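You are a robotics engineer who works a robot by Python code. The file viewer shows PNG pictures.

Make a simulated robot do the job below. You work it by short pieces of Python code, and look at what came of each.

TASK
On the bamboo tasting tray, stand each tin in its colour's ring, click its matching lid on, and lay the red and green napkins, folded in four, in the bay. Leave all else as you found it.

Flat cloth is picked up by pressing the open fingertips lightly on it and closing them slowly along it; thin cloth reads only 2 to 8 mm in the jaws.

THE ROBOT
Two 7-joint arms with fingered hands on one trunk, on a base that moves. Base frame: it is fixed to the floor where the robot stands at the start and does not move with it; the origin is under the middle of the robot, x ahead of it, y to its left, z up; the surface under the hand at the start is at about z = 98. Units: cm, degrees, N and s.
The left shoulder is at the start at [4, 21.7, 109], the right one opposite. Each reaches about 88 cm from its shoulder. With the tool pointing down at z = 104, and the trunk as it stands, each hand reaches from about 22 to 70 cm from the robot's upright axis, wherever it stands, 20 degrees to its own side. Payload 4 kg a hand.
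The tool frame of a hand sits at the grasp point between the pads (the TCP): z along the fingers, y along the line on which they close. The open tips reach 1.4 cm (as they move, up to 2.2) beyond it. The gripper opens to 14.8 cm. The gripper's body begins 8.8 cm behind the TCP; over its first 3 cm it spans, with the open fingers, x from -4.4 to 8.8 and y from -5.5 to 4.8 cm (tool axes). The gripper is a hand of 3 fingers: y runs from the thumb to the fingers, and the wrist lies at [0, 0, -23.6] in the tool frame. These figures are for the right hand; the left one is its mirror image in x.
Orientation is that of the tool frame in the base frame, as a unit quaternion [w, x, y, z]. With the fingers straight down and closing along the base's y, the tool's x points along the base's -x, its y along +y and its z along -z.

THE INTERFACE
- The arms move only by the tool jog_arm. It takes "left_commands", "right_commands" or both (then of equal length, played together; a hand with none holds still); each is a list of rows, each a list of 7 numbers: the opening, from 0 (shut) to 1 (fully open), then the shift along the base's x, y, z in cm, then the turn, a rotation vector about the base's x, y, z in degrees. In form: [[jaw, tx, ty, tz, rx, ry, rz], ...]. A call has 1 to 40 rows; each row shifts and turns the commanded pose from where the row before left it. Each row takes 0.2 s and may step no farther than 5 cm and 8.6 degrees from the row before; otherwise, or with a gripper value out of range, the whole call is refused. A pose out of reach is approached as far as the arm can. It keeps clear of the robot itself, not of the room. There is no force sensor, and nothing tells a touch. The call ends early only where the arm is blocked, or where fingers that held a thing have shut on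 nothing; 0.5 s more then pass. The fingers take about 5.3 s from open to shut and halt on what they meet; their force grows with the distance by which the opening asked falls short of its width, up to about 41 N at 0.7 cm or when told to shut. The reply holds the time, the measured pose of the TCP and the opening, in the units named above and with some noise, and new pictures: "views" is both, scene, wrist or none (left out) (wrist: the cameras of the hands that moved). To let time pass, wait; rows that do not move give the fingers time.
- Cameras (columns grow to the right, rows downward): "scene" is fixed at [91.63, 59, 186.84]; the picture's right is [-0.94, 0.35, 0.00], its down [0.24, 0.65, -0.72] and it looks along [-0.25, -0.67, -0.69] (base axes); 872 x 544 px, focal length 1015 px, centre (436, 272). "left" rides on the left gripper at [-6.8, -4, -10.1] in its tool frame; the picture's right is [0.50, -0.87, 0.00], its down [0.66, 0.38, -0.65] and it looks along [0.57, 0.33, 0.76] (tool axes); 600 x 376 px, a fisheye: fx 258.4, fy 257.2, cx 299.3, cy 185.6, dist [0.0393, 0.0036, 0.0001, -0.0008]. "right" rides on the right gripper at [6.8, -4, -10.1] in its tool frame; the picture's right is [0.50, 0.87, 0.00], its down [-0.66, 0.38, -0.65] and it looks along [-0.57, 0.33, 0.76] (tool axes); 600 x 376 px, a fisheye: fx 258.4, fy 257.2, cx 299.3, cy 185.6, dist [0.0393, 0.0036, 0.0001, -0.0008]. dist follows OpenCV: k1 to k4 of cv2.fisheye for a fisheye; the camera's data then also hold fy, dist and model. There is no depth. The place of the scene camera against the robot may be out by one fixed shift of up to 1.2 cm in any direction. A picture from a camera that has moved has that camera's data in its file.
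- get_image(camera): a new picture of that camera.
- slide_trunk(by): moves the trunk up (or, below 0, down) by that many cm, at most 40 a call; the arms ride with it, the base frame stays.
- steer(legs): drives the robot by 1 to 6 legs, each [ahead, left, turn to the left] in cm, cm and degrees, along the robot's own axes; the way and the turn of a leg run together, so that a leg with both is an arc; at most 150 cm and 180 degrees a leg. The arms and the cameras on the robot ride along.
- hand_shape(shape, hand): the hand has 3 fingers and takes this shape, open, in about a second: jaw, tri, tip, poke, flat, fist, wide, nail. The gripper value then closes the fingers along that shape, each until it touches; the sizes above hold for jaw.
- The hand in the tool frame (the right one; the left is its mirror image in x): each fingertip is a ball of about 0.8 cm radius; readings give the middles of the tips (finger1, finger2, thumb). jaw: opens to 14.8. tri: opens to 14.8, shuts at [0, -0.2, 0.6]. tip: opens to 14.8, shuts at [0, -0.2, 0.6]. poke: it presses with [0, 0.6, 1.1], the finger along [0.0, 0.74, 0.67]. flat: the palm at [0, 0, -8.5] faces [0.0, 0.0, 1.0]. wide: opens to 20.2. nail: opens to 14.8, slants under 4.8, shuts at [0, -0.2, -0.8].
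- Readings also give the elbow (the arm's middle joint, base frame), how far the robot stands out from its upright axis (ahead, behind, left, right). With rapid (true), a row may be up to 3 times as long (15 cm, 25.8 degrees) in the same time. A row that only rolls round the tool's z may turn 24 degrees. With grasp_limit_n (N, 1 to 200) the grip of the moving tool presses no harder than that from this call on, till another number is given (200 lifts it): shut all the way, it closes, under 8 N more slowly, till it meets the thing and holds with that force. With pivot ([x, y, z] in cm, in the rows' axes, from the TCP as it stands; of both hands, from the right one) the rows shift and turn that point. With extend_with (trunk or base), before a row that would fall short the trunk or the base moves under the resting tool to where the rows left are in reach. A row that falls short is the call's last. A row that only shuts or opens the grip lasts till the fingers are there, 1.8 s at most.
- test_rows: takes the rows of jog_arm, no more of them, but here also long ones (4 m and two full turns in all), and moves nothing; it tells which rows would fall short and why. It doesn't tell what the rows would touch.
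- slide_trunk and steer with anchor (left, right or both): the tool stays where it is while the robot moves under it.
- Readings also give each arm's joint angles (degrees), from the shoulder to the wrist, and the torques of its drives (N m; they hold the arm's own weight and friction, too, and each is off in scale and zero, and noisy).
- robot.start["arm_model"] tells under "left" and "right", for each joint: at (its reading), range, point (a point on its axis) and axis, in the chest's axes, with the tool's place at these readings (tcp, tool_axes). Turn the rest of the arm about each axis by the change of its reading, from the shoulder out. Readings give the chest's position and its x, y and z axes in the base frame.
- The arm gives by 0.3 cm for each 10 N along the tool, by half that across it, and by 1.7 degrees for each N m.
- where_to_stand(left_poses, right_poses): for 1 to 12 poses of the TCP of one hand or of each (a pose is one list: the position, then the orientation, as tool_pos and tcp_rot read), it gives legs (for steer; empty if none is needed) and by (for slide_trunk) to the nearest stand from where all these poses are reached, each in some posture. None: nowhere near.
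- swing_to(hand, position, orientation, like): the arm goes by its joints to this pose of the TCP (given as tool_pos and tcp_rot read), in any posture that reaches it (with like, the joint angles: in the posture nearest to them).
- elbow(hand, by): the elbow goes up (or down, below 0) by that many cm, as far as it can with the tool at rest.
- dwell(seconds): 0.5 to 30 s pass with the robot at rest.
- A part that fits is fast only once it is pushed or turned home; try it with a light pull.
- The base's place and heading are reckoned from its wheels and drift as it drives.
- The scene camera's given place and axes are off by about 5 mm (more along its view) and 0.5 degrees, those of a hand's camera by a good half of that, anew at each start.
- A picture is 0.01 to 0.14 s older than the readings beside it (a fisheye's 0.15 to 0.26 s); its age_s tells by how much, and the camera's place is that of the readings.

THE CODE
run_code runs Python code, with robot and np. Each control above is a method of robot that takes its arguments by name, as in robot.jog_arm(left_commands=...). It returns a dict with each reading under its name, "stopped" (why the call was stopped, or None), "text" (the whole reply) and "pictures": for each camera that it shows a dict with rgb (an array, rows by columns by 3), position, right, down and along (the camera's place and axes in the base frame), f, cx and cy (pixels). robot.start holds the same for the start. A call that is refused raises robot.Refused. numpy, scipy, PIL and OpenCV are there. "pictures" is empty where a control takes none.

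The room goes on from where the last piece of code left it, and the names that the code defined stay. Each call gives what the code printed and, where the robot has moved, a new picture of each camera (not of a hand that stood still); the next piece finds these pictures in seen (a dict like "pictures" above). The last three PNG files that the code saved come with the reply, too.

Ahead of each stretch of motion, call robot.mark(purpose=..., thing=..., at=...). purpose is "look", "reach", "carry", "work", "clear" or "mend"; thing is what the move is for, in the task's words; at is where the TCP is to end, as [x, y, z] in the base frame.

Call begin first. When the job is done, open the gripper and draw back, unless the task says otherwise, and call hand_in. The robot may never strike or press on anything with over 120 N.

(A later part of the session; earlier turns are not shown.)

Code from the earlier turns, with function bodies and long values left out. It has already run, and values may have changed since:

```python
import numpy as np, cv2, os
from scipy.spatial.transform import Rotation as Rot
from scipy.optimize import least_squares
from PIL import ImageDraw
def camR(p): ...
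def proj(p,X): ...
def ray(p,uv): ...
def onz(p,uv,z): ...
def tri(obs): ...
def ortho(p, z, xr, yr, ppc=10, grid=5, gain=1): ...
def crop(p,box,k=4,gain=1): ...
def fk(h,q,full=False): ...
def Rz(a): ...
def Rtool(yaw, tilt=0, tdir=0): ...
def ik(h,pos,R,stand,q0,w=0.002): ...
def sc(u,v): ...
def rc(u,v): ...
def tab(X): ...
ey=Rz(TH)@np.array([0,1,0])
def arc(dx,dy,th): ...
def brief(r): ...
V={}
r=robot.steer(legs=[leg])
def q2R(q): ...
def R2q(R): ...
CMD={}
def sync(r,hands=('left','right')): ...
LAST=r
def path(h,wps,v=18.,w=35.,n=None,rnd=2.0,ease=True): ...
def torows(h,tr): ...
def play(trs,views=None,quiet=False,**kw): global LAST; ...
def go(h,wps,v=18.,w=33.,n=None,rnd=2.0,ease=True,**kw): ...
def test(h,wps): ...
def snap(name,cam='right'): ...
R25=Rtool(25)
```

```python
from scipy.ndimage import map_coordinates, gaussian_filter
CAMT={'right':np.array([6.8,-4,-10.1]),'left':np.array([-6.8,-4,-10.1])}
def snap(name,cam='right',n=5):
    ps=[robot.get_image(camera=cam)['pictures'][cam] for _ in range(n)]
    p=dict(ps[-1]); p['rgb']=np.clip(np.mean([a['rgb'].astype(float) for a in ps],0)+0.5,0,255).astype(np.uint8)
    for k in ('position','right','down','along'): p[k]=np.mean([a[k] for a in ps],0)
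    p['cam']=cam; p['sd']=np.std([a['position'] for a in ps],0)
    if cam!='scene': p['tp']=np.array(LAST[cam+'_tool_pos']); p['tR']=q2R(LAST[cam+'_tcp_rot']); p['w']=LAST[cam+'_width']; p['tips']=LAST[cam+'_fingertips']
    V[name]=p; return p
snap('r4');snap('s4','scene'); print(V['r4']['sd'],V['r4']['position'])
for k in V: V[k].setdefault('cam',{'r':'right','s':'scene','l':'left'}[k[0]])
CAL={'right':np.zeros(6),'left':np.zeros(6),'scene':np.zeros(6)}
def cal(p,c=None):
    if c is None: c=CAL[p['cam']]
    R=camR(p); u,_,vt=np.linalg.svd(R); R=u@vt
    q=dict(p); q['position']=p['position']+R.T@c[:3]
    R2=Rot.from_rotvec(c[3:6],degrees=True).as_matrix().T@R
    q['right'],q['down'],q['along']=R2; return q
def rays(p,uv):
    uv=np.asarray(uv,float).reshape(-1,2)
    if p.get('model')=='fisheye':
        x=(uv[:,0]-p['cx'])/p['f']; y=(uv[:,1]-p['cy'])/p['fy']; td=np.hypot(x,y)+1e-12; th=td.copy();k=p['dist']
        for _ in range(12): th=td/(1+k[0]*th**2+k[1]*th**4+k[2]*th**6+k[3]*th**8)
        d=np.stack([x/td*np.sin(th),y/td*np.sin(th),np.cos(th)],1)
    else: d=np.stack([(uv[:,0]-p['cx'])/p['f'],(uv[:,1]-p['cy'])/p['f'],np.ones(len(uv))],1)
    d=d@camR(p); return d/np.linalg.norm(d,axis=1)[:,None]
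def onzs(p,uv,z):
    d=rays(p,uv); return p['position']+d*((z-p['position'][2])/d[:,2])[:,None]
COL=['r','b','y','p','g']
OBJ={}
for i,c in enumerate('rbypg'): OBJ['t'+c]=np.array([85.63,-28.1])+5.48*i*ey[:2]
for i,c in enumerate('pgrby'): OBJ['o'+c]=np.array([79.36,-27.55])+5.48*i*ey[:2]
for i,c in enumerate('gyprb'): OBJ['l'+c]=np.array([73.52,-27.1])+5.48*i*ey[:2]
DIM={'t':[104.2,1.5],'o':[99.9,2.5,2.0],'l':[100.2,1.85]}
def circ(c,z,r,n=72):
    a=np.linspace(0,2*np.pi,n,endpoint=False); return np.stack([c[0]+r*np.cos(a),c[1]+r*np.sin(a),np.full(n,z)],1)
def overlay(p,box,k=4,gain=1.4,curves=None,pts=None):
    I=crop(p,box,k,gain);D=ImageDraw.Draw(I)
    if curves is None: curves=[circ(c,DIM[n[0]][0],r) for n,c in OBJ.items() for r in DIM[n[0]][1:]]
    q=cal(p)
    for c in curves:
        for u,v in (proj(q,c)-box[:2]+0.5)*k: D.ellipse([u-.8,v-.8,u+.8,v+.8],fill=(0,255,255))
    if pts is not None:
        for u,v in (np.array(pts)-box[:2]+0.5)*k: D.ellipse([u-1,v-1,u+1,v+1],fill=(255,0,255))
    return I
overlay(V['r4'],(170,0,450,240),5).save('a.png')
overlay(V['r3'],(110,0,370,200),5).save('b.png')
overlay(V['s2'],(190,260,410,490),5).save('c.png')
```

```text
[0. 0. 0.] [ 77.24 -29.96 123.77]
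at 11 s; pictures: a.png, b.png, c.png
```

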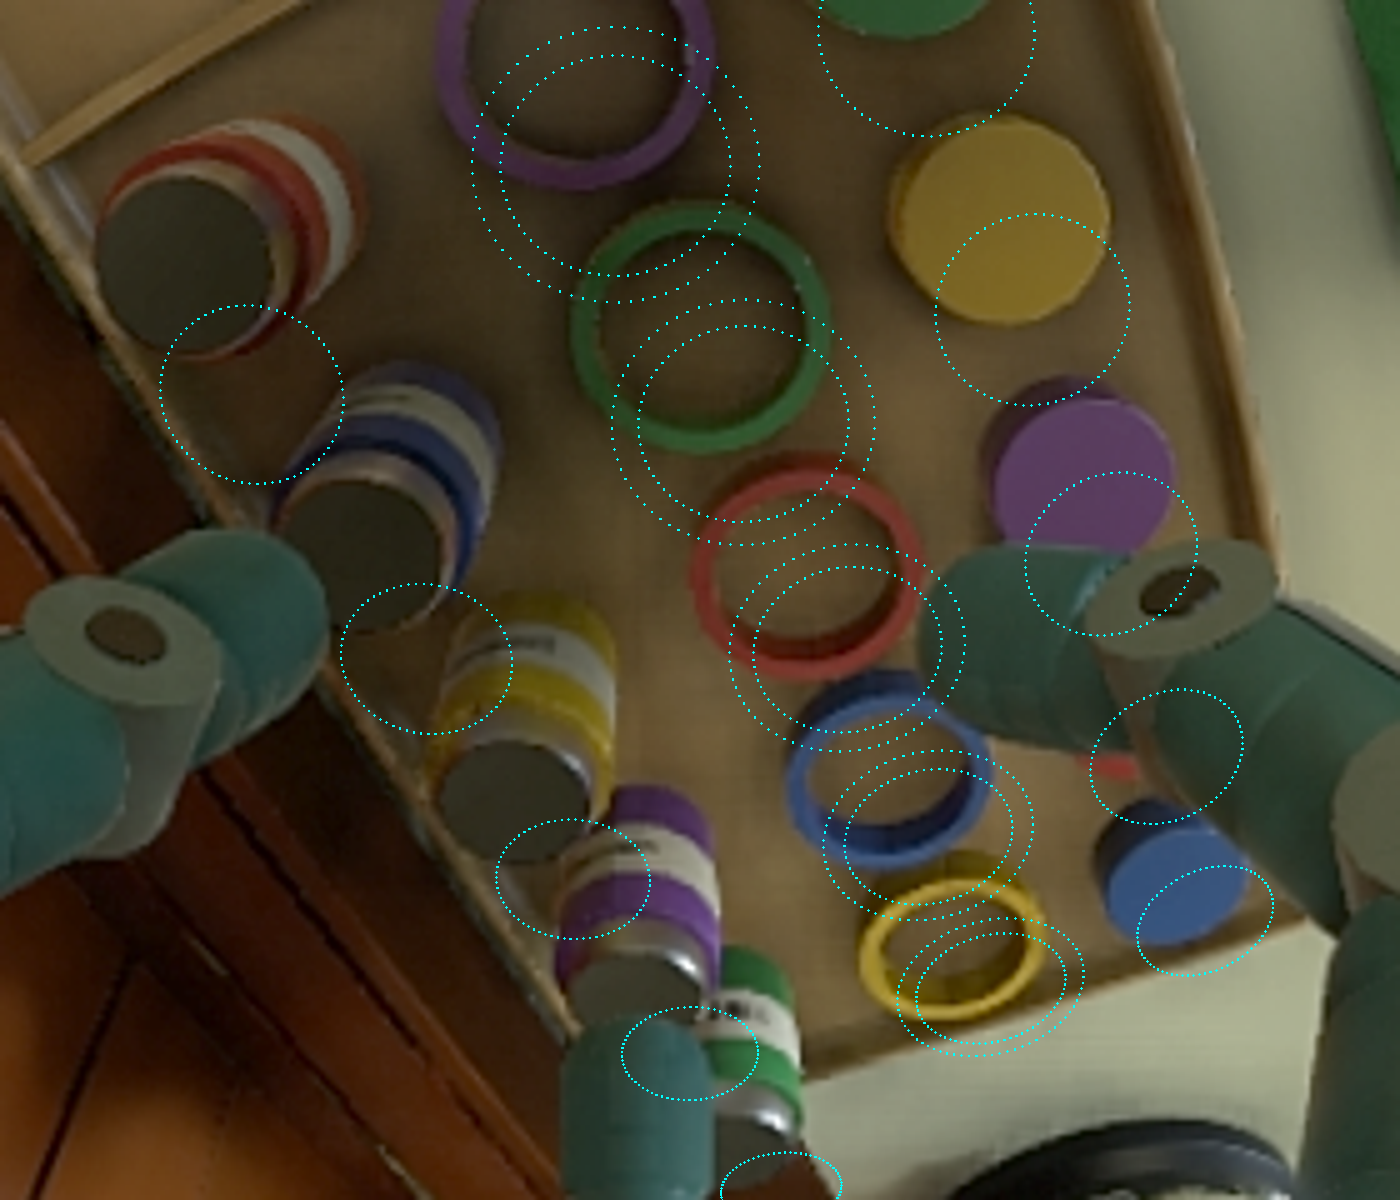

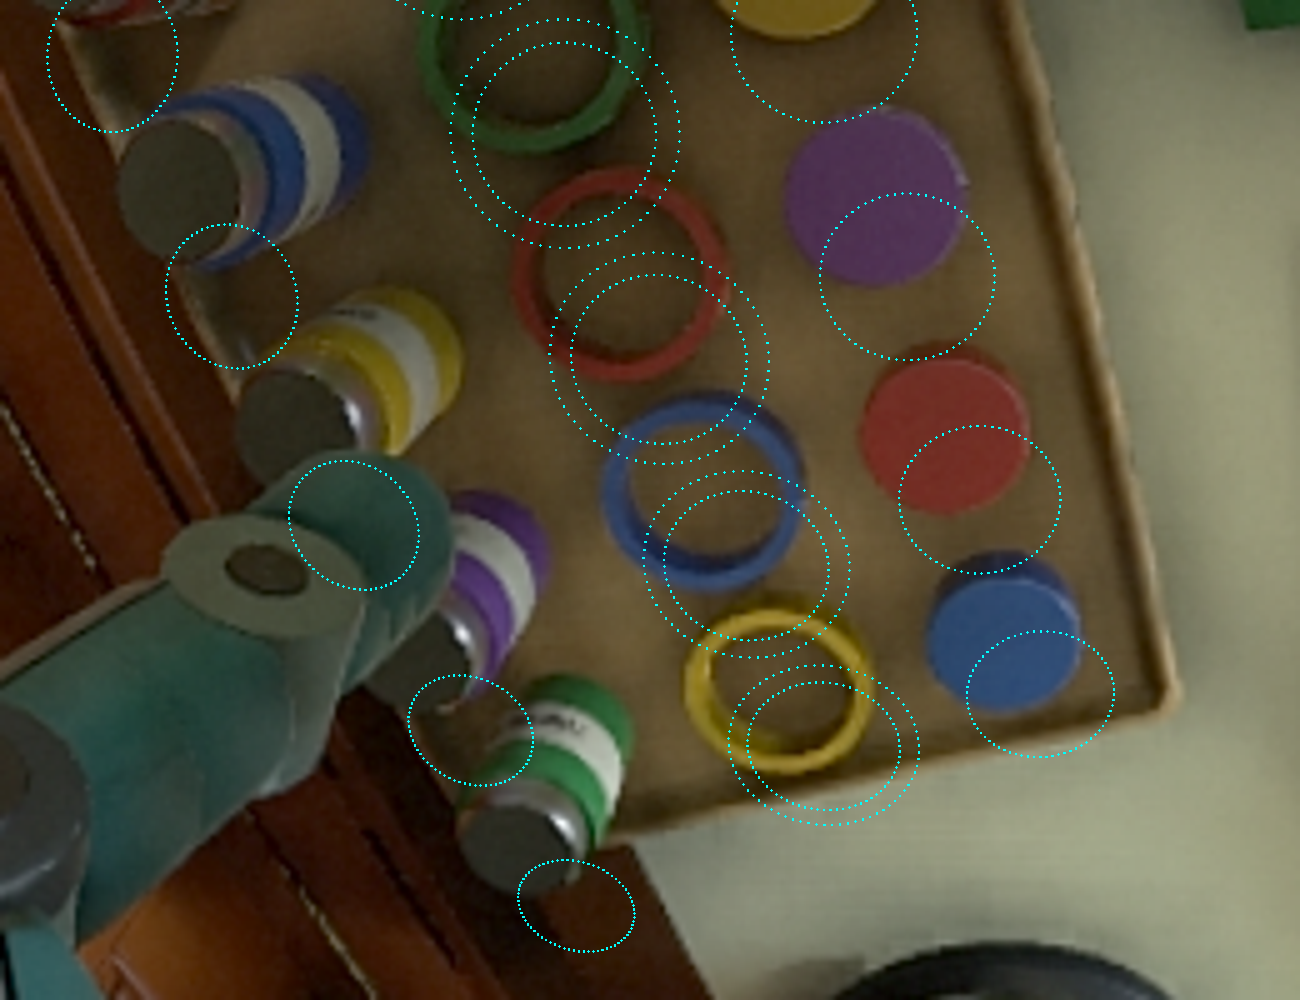

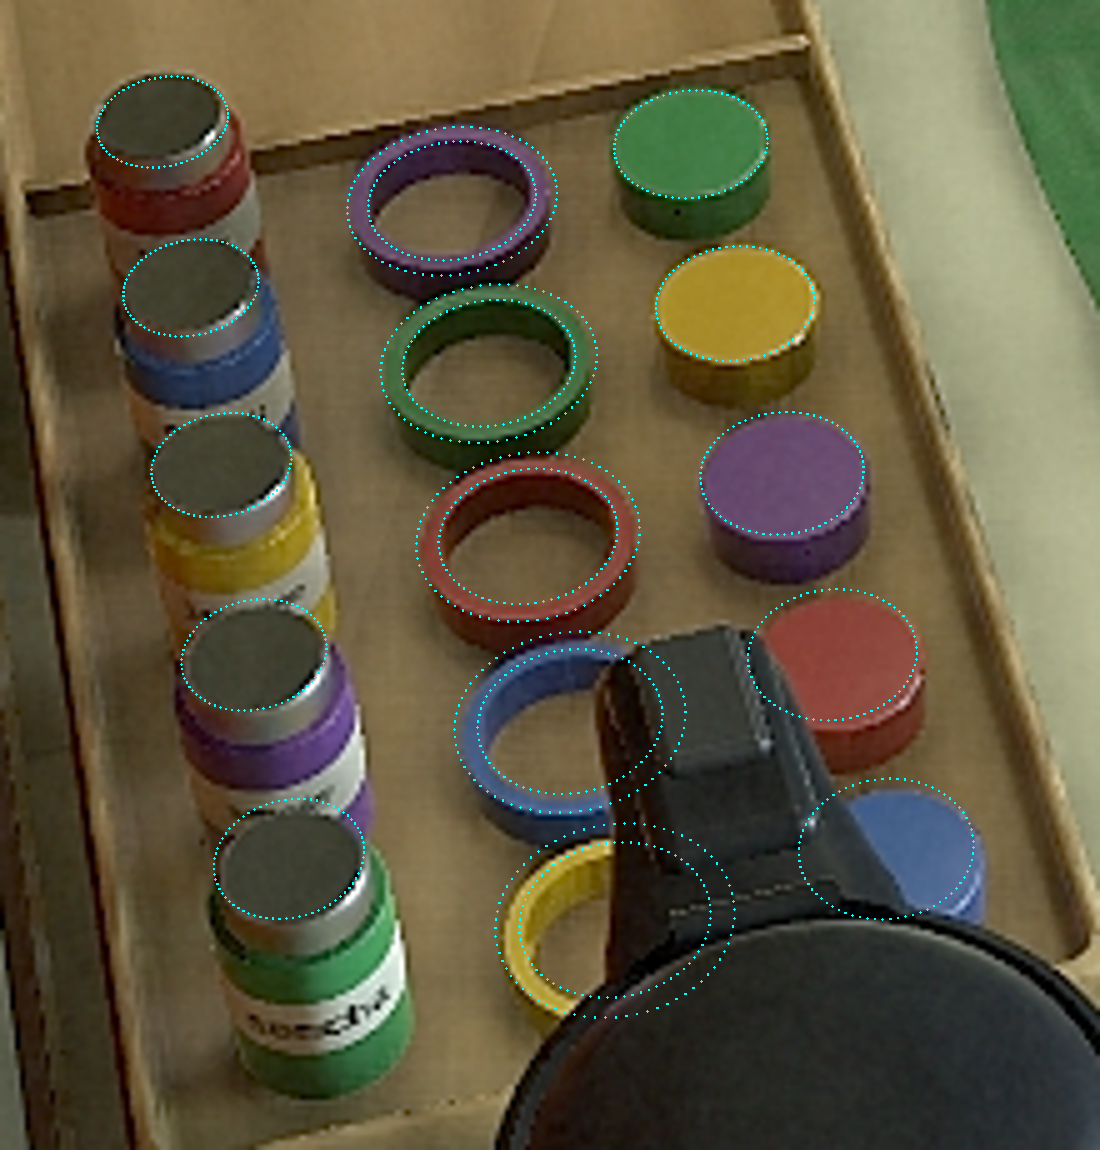

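```python
def samp(im,uv):
    return np.stack([map_coordinates(im[...,k],[uv[...,1],uv[...,0]],order=1,mode='nearest') for k in range(3)],-1)
def edges(p,c,z,r,side=1,rng=2.5,inw=2.0,n=72,thr=10):
    """edge points of a flat face (face lies inside if side=1, outside if side=-1)"""
    q=cal(p); im=255*(p['rgb'].astype(float)/255)**0.8
    U=proj(q,circ(c,z,r,n)); N=proj(q,circ(c,z,r+0.05*side,n))-U
    Tn=np.roll(U,-1,0)-np.roll(U,1,0); Tn/=np.linalg.norm(Tn,axis=1)[:,None]
    Nn=np.stack([Tn[:,1],-Tn[:,0]],1); N=Nn*np.sign((Nn*N).sum(1))[:,None]
    ts=np.arange(-rng-2,rng+2.01,0.25)
    G=U[:,None]+ts[None,:,None]*N[:,None]
    C=(samp(im,G)*2+samp(im,G+0.7*Tn[:,None])+samp(im,G-0.7*Tn[:,None]))/4
    H,W=im.shape[:2]; ok=(U[:,0]>4)&(U[:,0]<W-5)&(U[:,1]>4)&(U[:,1]<H-5)
    if ok.sum()<8: return np.zeros((0,2))
    face=np.median(samp(im,U-inw*N)[ok],0)
    out=[]
    for i in np.where(ok)[0]:
        g=np.linalg.norm(C[i,4:]-C[i,:-4],axis=1); tt=ts[2:-2]
        best=None
        for k in range(1,len(g)-1):
            if abs(tt[k])<=rng and g[k]>=g[k-1] and g[k]>g[k+1] and g[k]>thr*0.5:
                cin=C[i,max(0,k+2-6)]; cout=C[i,min(len(ts)-1,k+2+6)]
                di=np.linalg.norm(cin-face); do=np.linalg.norm(cout-face)
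                if di<0.3*np.linalg.norm(face) and do>di+thr*0.6:
                    sc_=g[k]/(1+di/10)
                    if best is None or sc_>best[0]:
                        w=np.clip(g[max(0,k-3):k+4]-0.6*g[k],0,None); best=(sc_,(w*tt[max(0,k-3):k+4]).sum()/w.sum())
        if best: out.append(U[i]+best[1]*N[i])
    return np.array(out).reshape(-1,2)
def fitc(p,c,z,r,side=1,fixr=True,rngs=(5,2.5,1.5),inw=None):
    c=np.array(c[:2],float);q=cal(p)
    for rg in rngs:
        E=edges(p,c,z,r,side,rg,inw if inw else max(2,rg))
        if len(E)<10: return None
        W=onzs(q,E,z)[:,:2]
        f=lambda x: np.linalg.norm(W-x[:2],axis=1)-(r if fixr else x[2])
        x=least_squares(f,np.r_[c,r],loss='cauchy',f_scale=0.04).x; c=x[:2]
        if not fixr: r=x[2]
    res=f(x); keep=abs(res)<0.09
    return c,r,E[keep],np.std(res[keep])
O0={k:v.copy() for k,v in OBJ.items()}
for k in OBJ: OBJ[k]=O0[k]+np.array([-0.05,-2.15])
EP={}
def measure(vn,names,fixr=False,rngs=(4,2.5,1.5),obj=None):
    p=V[vn]; obj=obj or OBJ
    for n in names:
        d=DIM[n[0]]
        for j,r0 in enumerate(d[1:]):
            f=fitc(p,obj[n],d[0],r0,1 if j==0 else -1,fixr,rngs if n[0]!='o' else (2,1.5,1.5),inw=(2 if vn[0]!='s' else 1.5) if n[0]=='o' else None)
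            if f is None: print(vn,n,j,'none'); continue
            EP[vn,n,j]=f[2]; print(vn,n,j,f[0],'r %.3f n %d sd %.3f'%(f[1],len(f[2]),f[3]))
measure('r4',['tr','tb','ty','op','og','or','ob','oy','ly','lp','lb'])
measure('r3',['tb','ty','tg','og','or','ob','oy','lp','lr','lb'])
def allpts(vn): return np.vstack([e for k,e in EP.items() if k[0]==vn])
overlay(V['r4'],(170,0,450,240),5,pts=allpts('r4')).save('a.png')
overlay(V['r3'],(110,0,370,200),5,pts=allpts('r3')).save('b.png')
```

```text
r4 tr 0 [ 85.19 -30.39] r 1.435 n 69 sd 0.029
r4 tb 0 [ 85.85 -24.86] r 1.402 n 49 sd 0.029
r4 ty 0 [ 86.58 -19.29] r 1.432 n 64 sd 0.034
r4 op 0 none
r4 op 1 none
r4 og 0 [ 79.63 -24.12] r 2.396 n 44 sd 0.031
r4 og 1 [ 79.63 -24.09] r 1.956 n 67 sd 0.023
r4 or 0 [ 80.31 -18.56] r 2.383 n 69 sd 0.027
r4 or 1 [ 80.31 -18.59] r 1.949 n 69 sd 0.023
r4 ob 0 [ 80.73 -13.58] r 2.440 n 11 sd 0.039
r4 ob 1 [ 81.02 -13.04] r 1.937 n 66 sd 0.024
r4 oy 0 [81.33 -7.91] r 2.458 n 11 sd 0.038
r4 oy 1 [81.3  -7.54] r 2.033 n 23 sd 0.029
r4 ly 0 [ 73.78 -23.36] r 1.888 n 68 sd 0.022
r4 lp 0 [ 74.48 -17.88] r 1.850 n 58 sd 0.033
r4 lb 0 [75.87 -6.8 ] r 1.882 n 65 sd 0.042
r3 tb 0 [ 85.89 -25.04] r 1.421 n 68 sd 0.029
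r3 ty 0 [ 86.61 -19.53] r 1.413 n 44 sd 0.027
r3 tg 0 [88.03 -8.39] r 1.396 n 62 sd 0.035
r3 og 0 [ 79.61 -24.25] r 2.391 n 37 sd 0.030
r3 og 1 [ 79.63 -24.28] r 1.963 n 39 sd 0.026
r3 or 0 [ 80.32 -18.74] r 2.385 n 67 sd 0.029
r3 or 1 [ 80.32 -18.73] r 1.955 n 72 sd 0.025
r3 ob 0 [ 81.03 -13.21] r 2.398 n 72 sd 0.023
r3 ob 1 [ 81.02 -13.19] r 1.936 n 67 sd 0.023
r3 oy 0 [81.31 -8.01] r 2.477 n 19 sd 0.031
r3 oy 1 [81.1  -7.66] r 1.877 n 27 sd 0.048
r3 lp 0 [ 74.41 -18.01] r 1.887 n 58 sd 0.029
r3 lr 0 [ 75.24 -12.47] r 1.831 n 65 sd 0.038
r3 lb 0 [75.84 -6.94] r 1.880 n 55 sd 0.033
at 11 s; pictures: a.png, b.png
```

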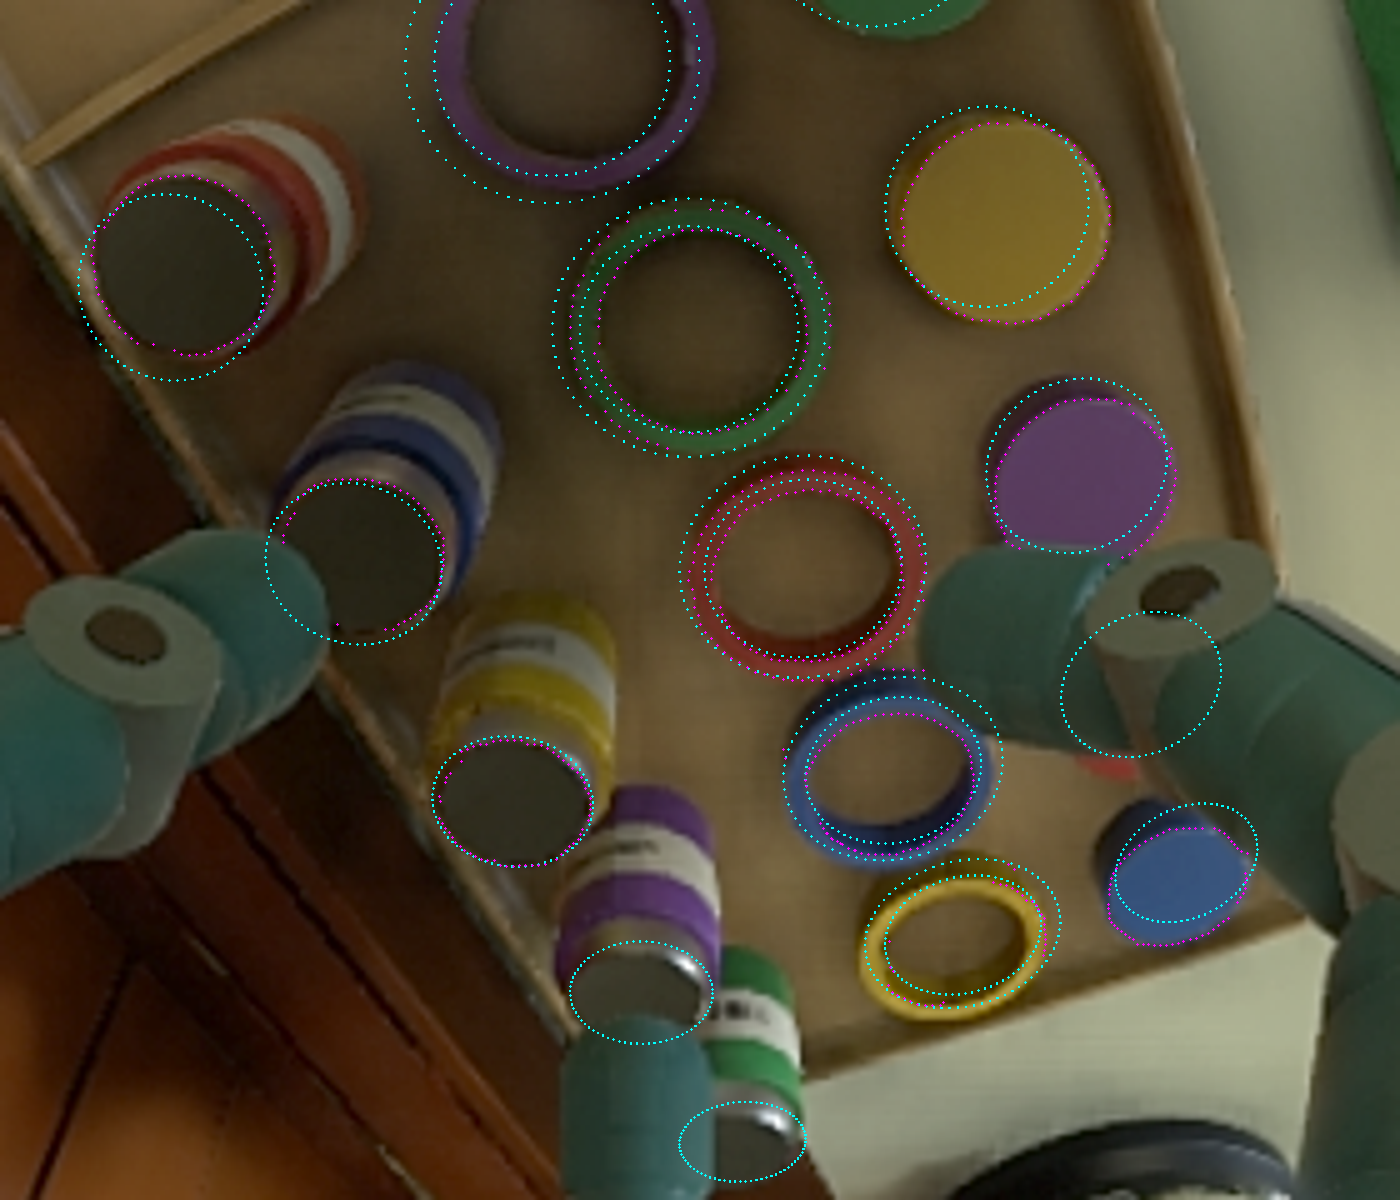

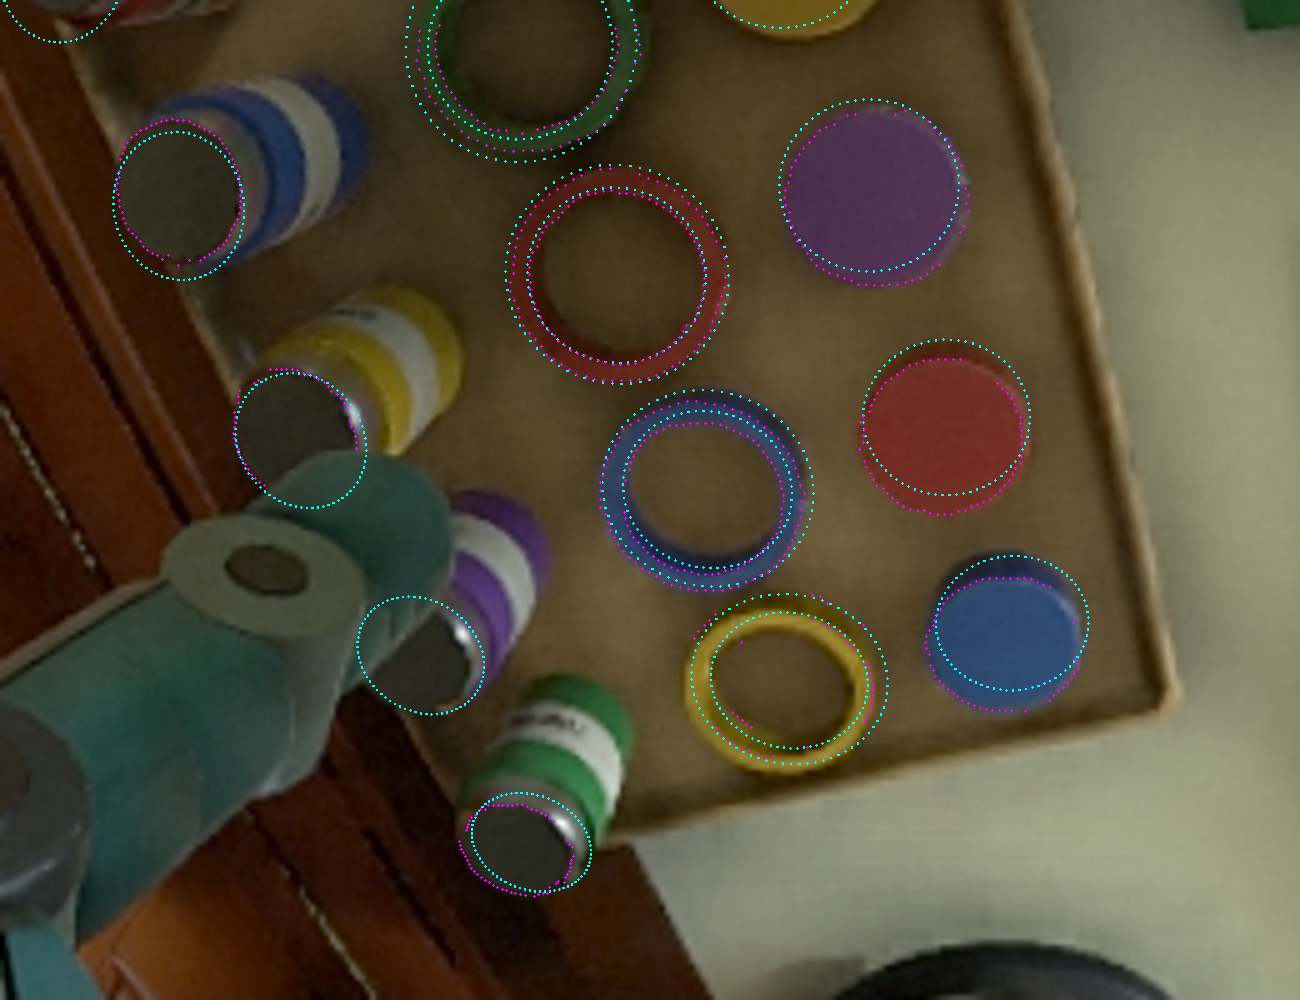

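```python
TH=-7.2; ey=Rz(TH)@np.array([0,1,0]); ex=Rz(TH)@np.array([1,0,0])
for i,c in enumerate('rbypg'): OBJ['t'+c]=np.array([85.19,-30.45])+5.58*i*ey[:2]
for i,c in enumerate('pgrby'): OBJ['o'+c]=np.array([78.92,-29.7])+5.58*i*ey[:2]
for i,c in enumerate('gyprb'): OBJ['l'+c]=np.array([73.08,-28.95])+5.58*i*ey[:2]
DIM={'t':[104.2,1.42],'o':[99.9,2.39,1.95],'l':[100.2,1.87]}
EP={}
import io,contextlib
def q_(f,*a,**k):
    with contextlib.redirect_stdout(io.StringIO()): return f(*a,**k)
q_(measure,'r4',['tr','tb','ty','op','og','or','ob','oy','ly','lp','lb'],rngs=(2.5,1.5))
q_(measure,'r3',['tb','ty','tg','og','or','ob','oy','ly','lp','lr','lb'],rngs=(2.5,1.5))
Os={k:v+(np.array([-0.05,0.1])*'rbypg'.index(k[1]) if 0 else 0) for k,v in O0.items()}
for k in Os:
    i={'t':'rbypg','o':'pgrby','l':'gyprb'}[k[0]].index(k[1]); Os[k]=Os[k]+np.array([0,0.05*i])
q_(measure,'s2',['tr','tb','ty','tp','tg','op','og','or','ob','lg','ly','lp','lr'],rngs=(2.5,1.5),obj=Os)
VOFF={}
def BA(keys=None,cams=('right','scene'),verbose=True):
    keys=keys or [k for k in EP if len(EP[k])>15]
    names=sorted({k[1] for k in keys}); views=sorted({k[0] for k in keys if V[k[0]]['cam']!='scene'})
    cl=sorted({n[0] for n in names})
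    x0=np.r_[np.concatenate([CAL[c] for c in cams]),np.concatenate([OBJ[n] for n in names]),np.concatenate([DIM[c] for c in cl]),np.zeros(6*len(views))]
    def un(x):
        i=0;C={};O={};D={};W={}
        for c in cams: C[c]=x[i:i+6];i+=6
        for n in names: O[n]=x[i:i+2];i+=2
        for c in cl: D[c]=x[i:i+len(DIM[c])];i+=len(DIM[c])
        for v in views: W[v]=x[i:i+6];i+=6
        return C,O,D,W
    def f(x,det=False):
        C,O,D,W=un(x);res=[];Q={}
        for k in keys:
            p=V[k[0]]
            if k[0] not in Q: Q[k[0]]=cal(p,C.get(p['cam'],CAL[p['cam']])+W.get(k[0],0))
            X=onzs(Q[k[0]],EP[k],D[k[1][0]][0])[:,:2]
            res.append((np.linalg.norm(X-O[k[1]],axis=1)-D[k[1][0]][1+k[2]])/(0.1 if p['cam']!='scene' else 0.15))
        if det: return res
        for c in cams: res.append(C[c]/(np.array([.2,.2,.2,.25,.25,.25]) if c!='scene' else np.array([5,5,5,3,3,3])))
        for v in views: res.append(W[v]/np.array([.04,.04,.04,.08,.08,.08]))
        return np.concatenate(res)
    r=least_squares(f,x0,loss='soft_l1',f_scale=1.0)
    C,O,D,W=un(r.x); sd=un(np.sqrt(np.diag(np.linalg.pinv(r.jac.T@r.jac))))
    CAL.update(C);OBJ.update(O);DIM.update({k:list(v) for k,v in D.items()});VOFF.update(W)
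    if verbose:
        print('cal',C,'\nsd',sd[0]);print('dim',D,sd[2]);print('views',W)
        print({n:O[n] for n in names}); print('rms',np.sqrt(np.mean(np.concatenate(f(r.x,True))**2))*0.1)
CAL['scene']=np.r_[camR(V['s2'])@np.array([0,-2.1,0]),0,0,0]
BA()
```

```text
cal {'right': array([-0.02, -0.07, -0.06,  0.12,  0.19, -0.06]), 'scene': array([-3.48, -1.38,  3.93, -0.  ,  1.44,  1.46])} 
sd {'right': array([0.19, 0.22, 0.21, 0.14, 0.25, 0.21]), 'scene': array([0.6 , 0.43, 0.96, 0.18, 0.27, 0.29])}
dim {'l': array([100.72,   1.83]), 'o': array([100.47,   2.34,   1.9 ]), 't': array([104.76,   1.38])} {'l': array([0.31, 0.02]), 'o': array([0.31, 0.02, 0.02]), 't': array([0.29, 0.01])}
views {'r3': array([-0.03, -0.02,  0.03,  0.02, -0.03, -0.  ]), 'r4': array([ 0.03,  0.01, -0.04, -0.01,  0.06, -0.  ])}
{'lb': array([75.67, -7.38]), 'lg': array([ 73.02, -29.01]), 'lp': array([ 74.34, -18.22]), 'lr': array([ 75.07, -12.8 ]), 'ly': array([ 73.68, -23.61]), 'ob': array([ 80.73, -13.51]), 'og': array([ 79.41, -24.32]), 'op': array([ 78.71, -29.73]), 'or': array([ 80.06, -18.92]), 'oy': array([81.38, -8.11]), 'tb': array([ 85.48, -25.06]), 'tg': array([87.5 , -8.84]), 'tp': array([ 86.84, -14.26]), 'tr': array([ 84.83, -30.45]), 'ty': array([ 86.16, -19.66])}
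rms 0.029369106021940095
at 11 s; pictures: none, as the robot has not moved
```

```python
CMD['right'][0]=CMD['right'][0]+np.array([-0.23,-0.08,0.2])
robot.mark(purpose='reach',thing='red tin',at=[84.85,-30.45,103])
YAW=23; RT=Rtool(YAW)
go('right',[((84.85,-30.45,108),RT,0.35)],v=10)
snap('r5');snap('s5','scene')
print(LAST['right_fingertips'])
overlay(V['r5'],(150,0,450,260),4).save('a.png')
crop(V['s5'],(140,100,380,380),4,1.4).save('b.png')
```

```text
t 13.3 right pos [84.87, -30.48, 107.98] err [ 0.02 -0.03 -0.02] rot [-0.25  0.07 -0.04] w 4.93 q [  45  104  -43   59 -124  120   42] tq [1.75, 16.25, 5.43, -1.44, 0.01, 0.07, -0.14]
[[2.84, 1.6, 0.52], [-2.72, 1.64, 0.58], [-0.05, -3.28, 0.57]]
at 13 s; pictures: scene, right, a.png, b.png
```

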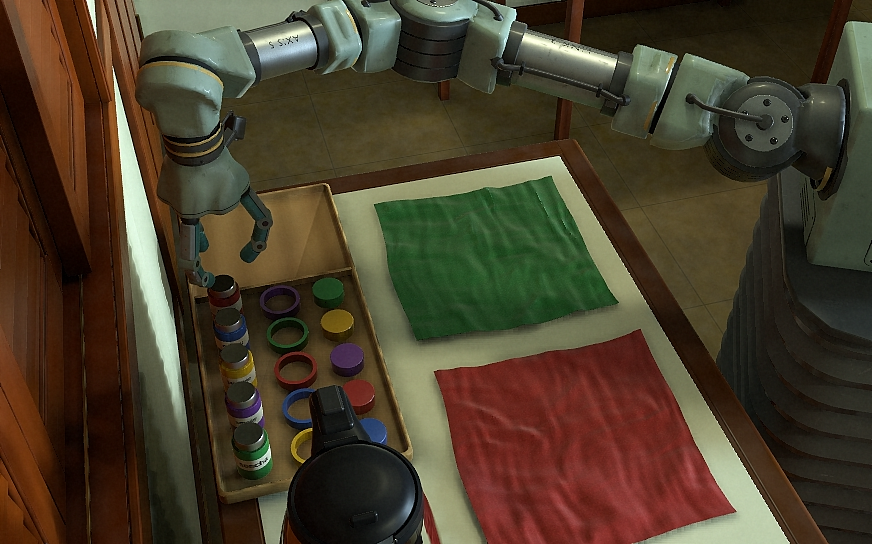

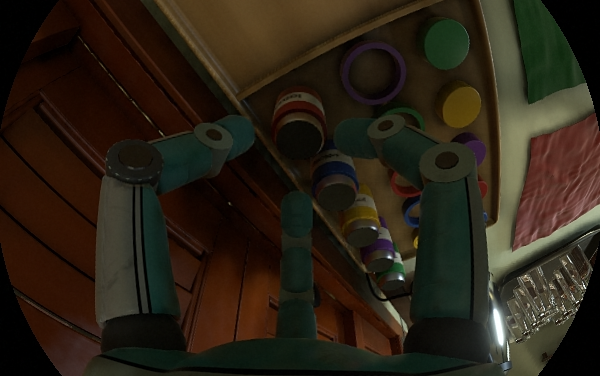

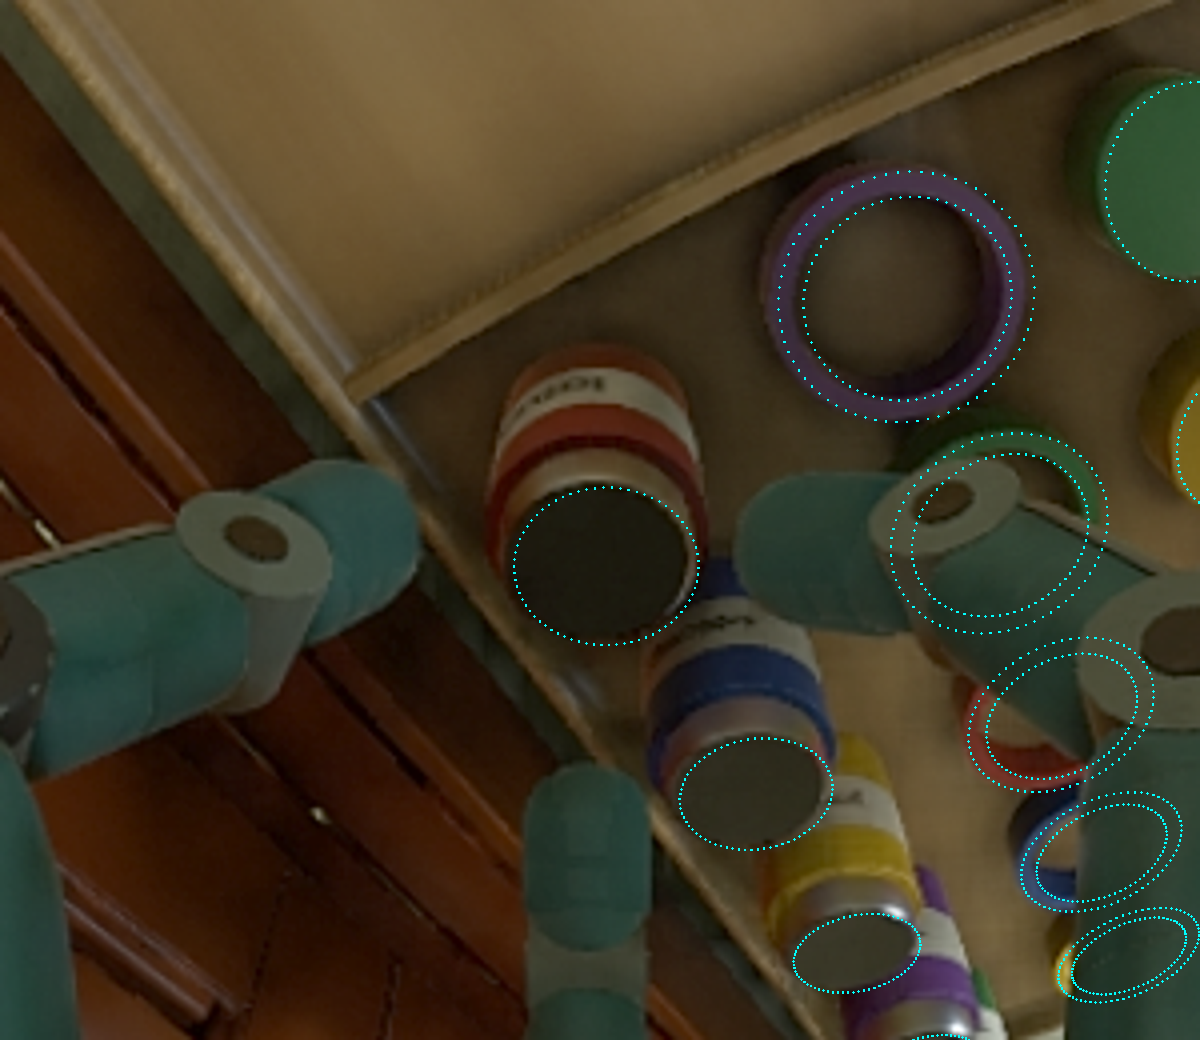

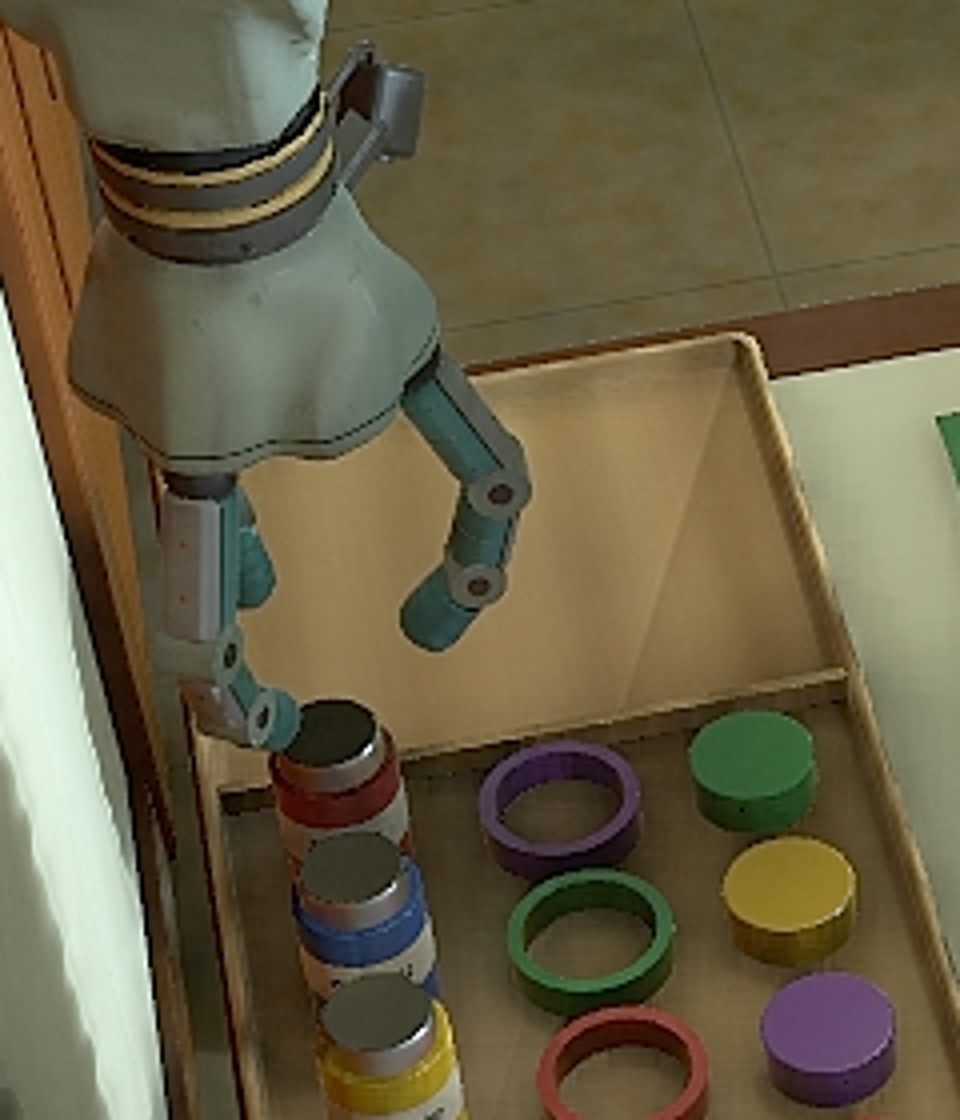

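```python
q_(measure,'r5',['tr','tb','ty','op','lg','ly'],rngs=(2.5,1.5))
BA()
p=V['r5']
def tool2w(p,X): return p['tp']+np.asarray(X,float)@p['tR'].T
def ballsil(p,C,r):
    q=cal(p); d=C-q['position']; L=np.linalg.norm(d); d/=L; a=np.cross(d,[0,0,1.]);a/=np.linalg.norm(a);b=np.cross(d,a)
    t=np.linspace(0,2*np.pi,40,endpoint=False); return C+r*(np.outer(np.cos(t),a)+np.outer(np.sin(t),b))
cur=[ballsil(p,tool2w(p,t),0.8) for t in p['tips']]
zt=DIM['t'][0]
cur+=[circ(OBJ['tr'],zt,DIM['t'][1]),circ(OBJ['tr'],zt-1.1,1.75),circ(OBJ['tr'],zt-5.5,1.75)]
overlay(p,(200,60,390,250),6,1.7,curves=cur).save('a.png')
q=cal(V['s5']); n=p['tR']@np.array([-0.5,0.866,0]); n*=np.sign(n@(q['position']-p['tp']))
for nm,uv,off in [('tip',(432,622),0),('dist',(479,586),0.9),('kn',(499,494),1.0),('base',(420,375),0)]:
    d=ray(q,(140+uv[0]/4-.375,100+uv[1]/4-.375)); t=((p['tp']+off*n-q['position'])@n)/(d@n); X=(q['position']+t*d-p['tp'])@p['tR']
    print(nm,'r',X@np.array([0.866,0.5,0]),'z',X[2])
cur=[circ(OBJ['tg'],zt,DIM['t'][1]),circ(OBJ['tg'],zt-1.1,1.75),circ(OBJ['tg'],zt-5.5,1.75),circ(OBJ['lp'],DIM['l'][0],DIM['l'][1]),circ(OBJ['lp'],DIM['l'][0]-1.5,DIM['l'][1]),circ(OBJ['or'],DIM['o'][0]-1.2,DIM['o'][1]),circ(OBJ['or'],DIM['o'][0],DIM['o'][1])]
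overlay(V['s5'],(220,335,380,485),8,1.5,curves=cur).save('b.png')
```

```text
cal {'right': array([-0.01, -0.11, -0.1 ,  0.1 ,  0.22, -0.11]), 'scene': array([-3.45, -1.31,  3.23,  0.02,  1.45,  1.33])} 
sd {'right': array([0.19, 0.24, 0.23, 0.12, 0.22, 0.18]), 'scene': array([0.54, 0.39, 0.63, 0.15, 0.22, 0.26])}
dim {'l': array([100.56,   1.84]), 'o': array([100.3 ,   2.35,   1.91]), 't': array([104.6 ,   1.39])} {'l': array([0.26, 0.01]), 'o': array([0.26, 0.01, 0.01]), 't': array([0.25, 0.01])}
views {'r3': array([-0.02, -0.01,  0.03,  0.02, -0.01, -0.  ]), 'r4': array([-0.01,  0.  , -0.05,  0.  ,  0.03, -0.03]), 'r5': array([ 0.03,  0.  ,  0.  , -0.01,  0.01,  0.02])}
{'lb': array([75.65, -7.31]), 'lg': array([ 72.99, -29.08]), 'lp': array([ 74.32, -18.22]), 'lr': array([ 75.06, -12.76]), 'ly': array([ 73.66, -23.65]), 'ob': array([ 80.76, -13.47]), 'og': array([ 79.43, -24.36]), 'op': array([ 78.75, -29.8 ]), 'or': array([ 80.09, -18.92]), 'oy': array([81.41, -8.03]), 'tb': array([ 85.56, -25.1 ]), 'tg': array([87.58, -8.75]), 'tp': array([ 86.91, -14.22]), 'tr': array([ 84.91, -30.53]), 'ty': array([ 86.23, -19.65])}
rms 0.029720858832104426
tip r 3.4024915712812684 z -0.08766212022782127
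dist r 4.809815738557963 z -1.9178887402601759
kn r 5.72811842922577 z -5.169067411742745
base r 4.208727186644753 z -8.87236723508785
at 13 s; pictures: a.png, b.png
```

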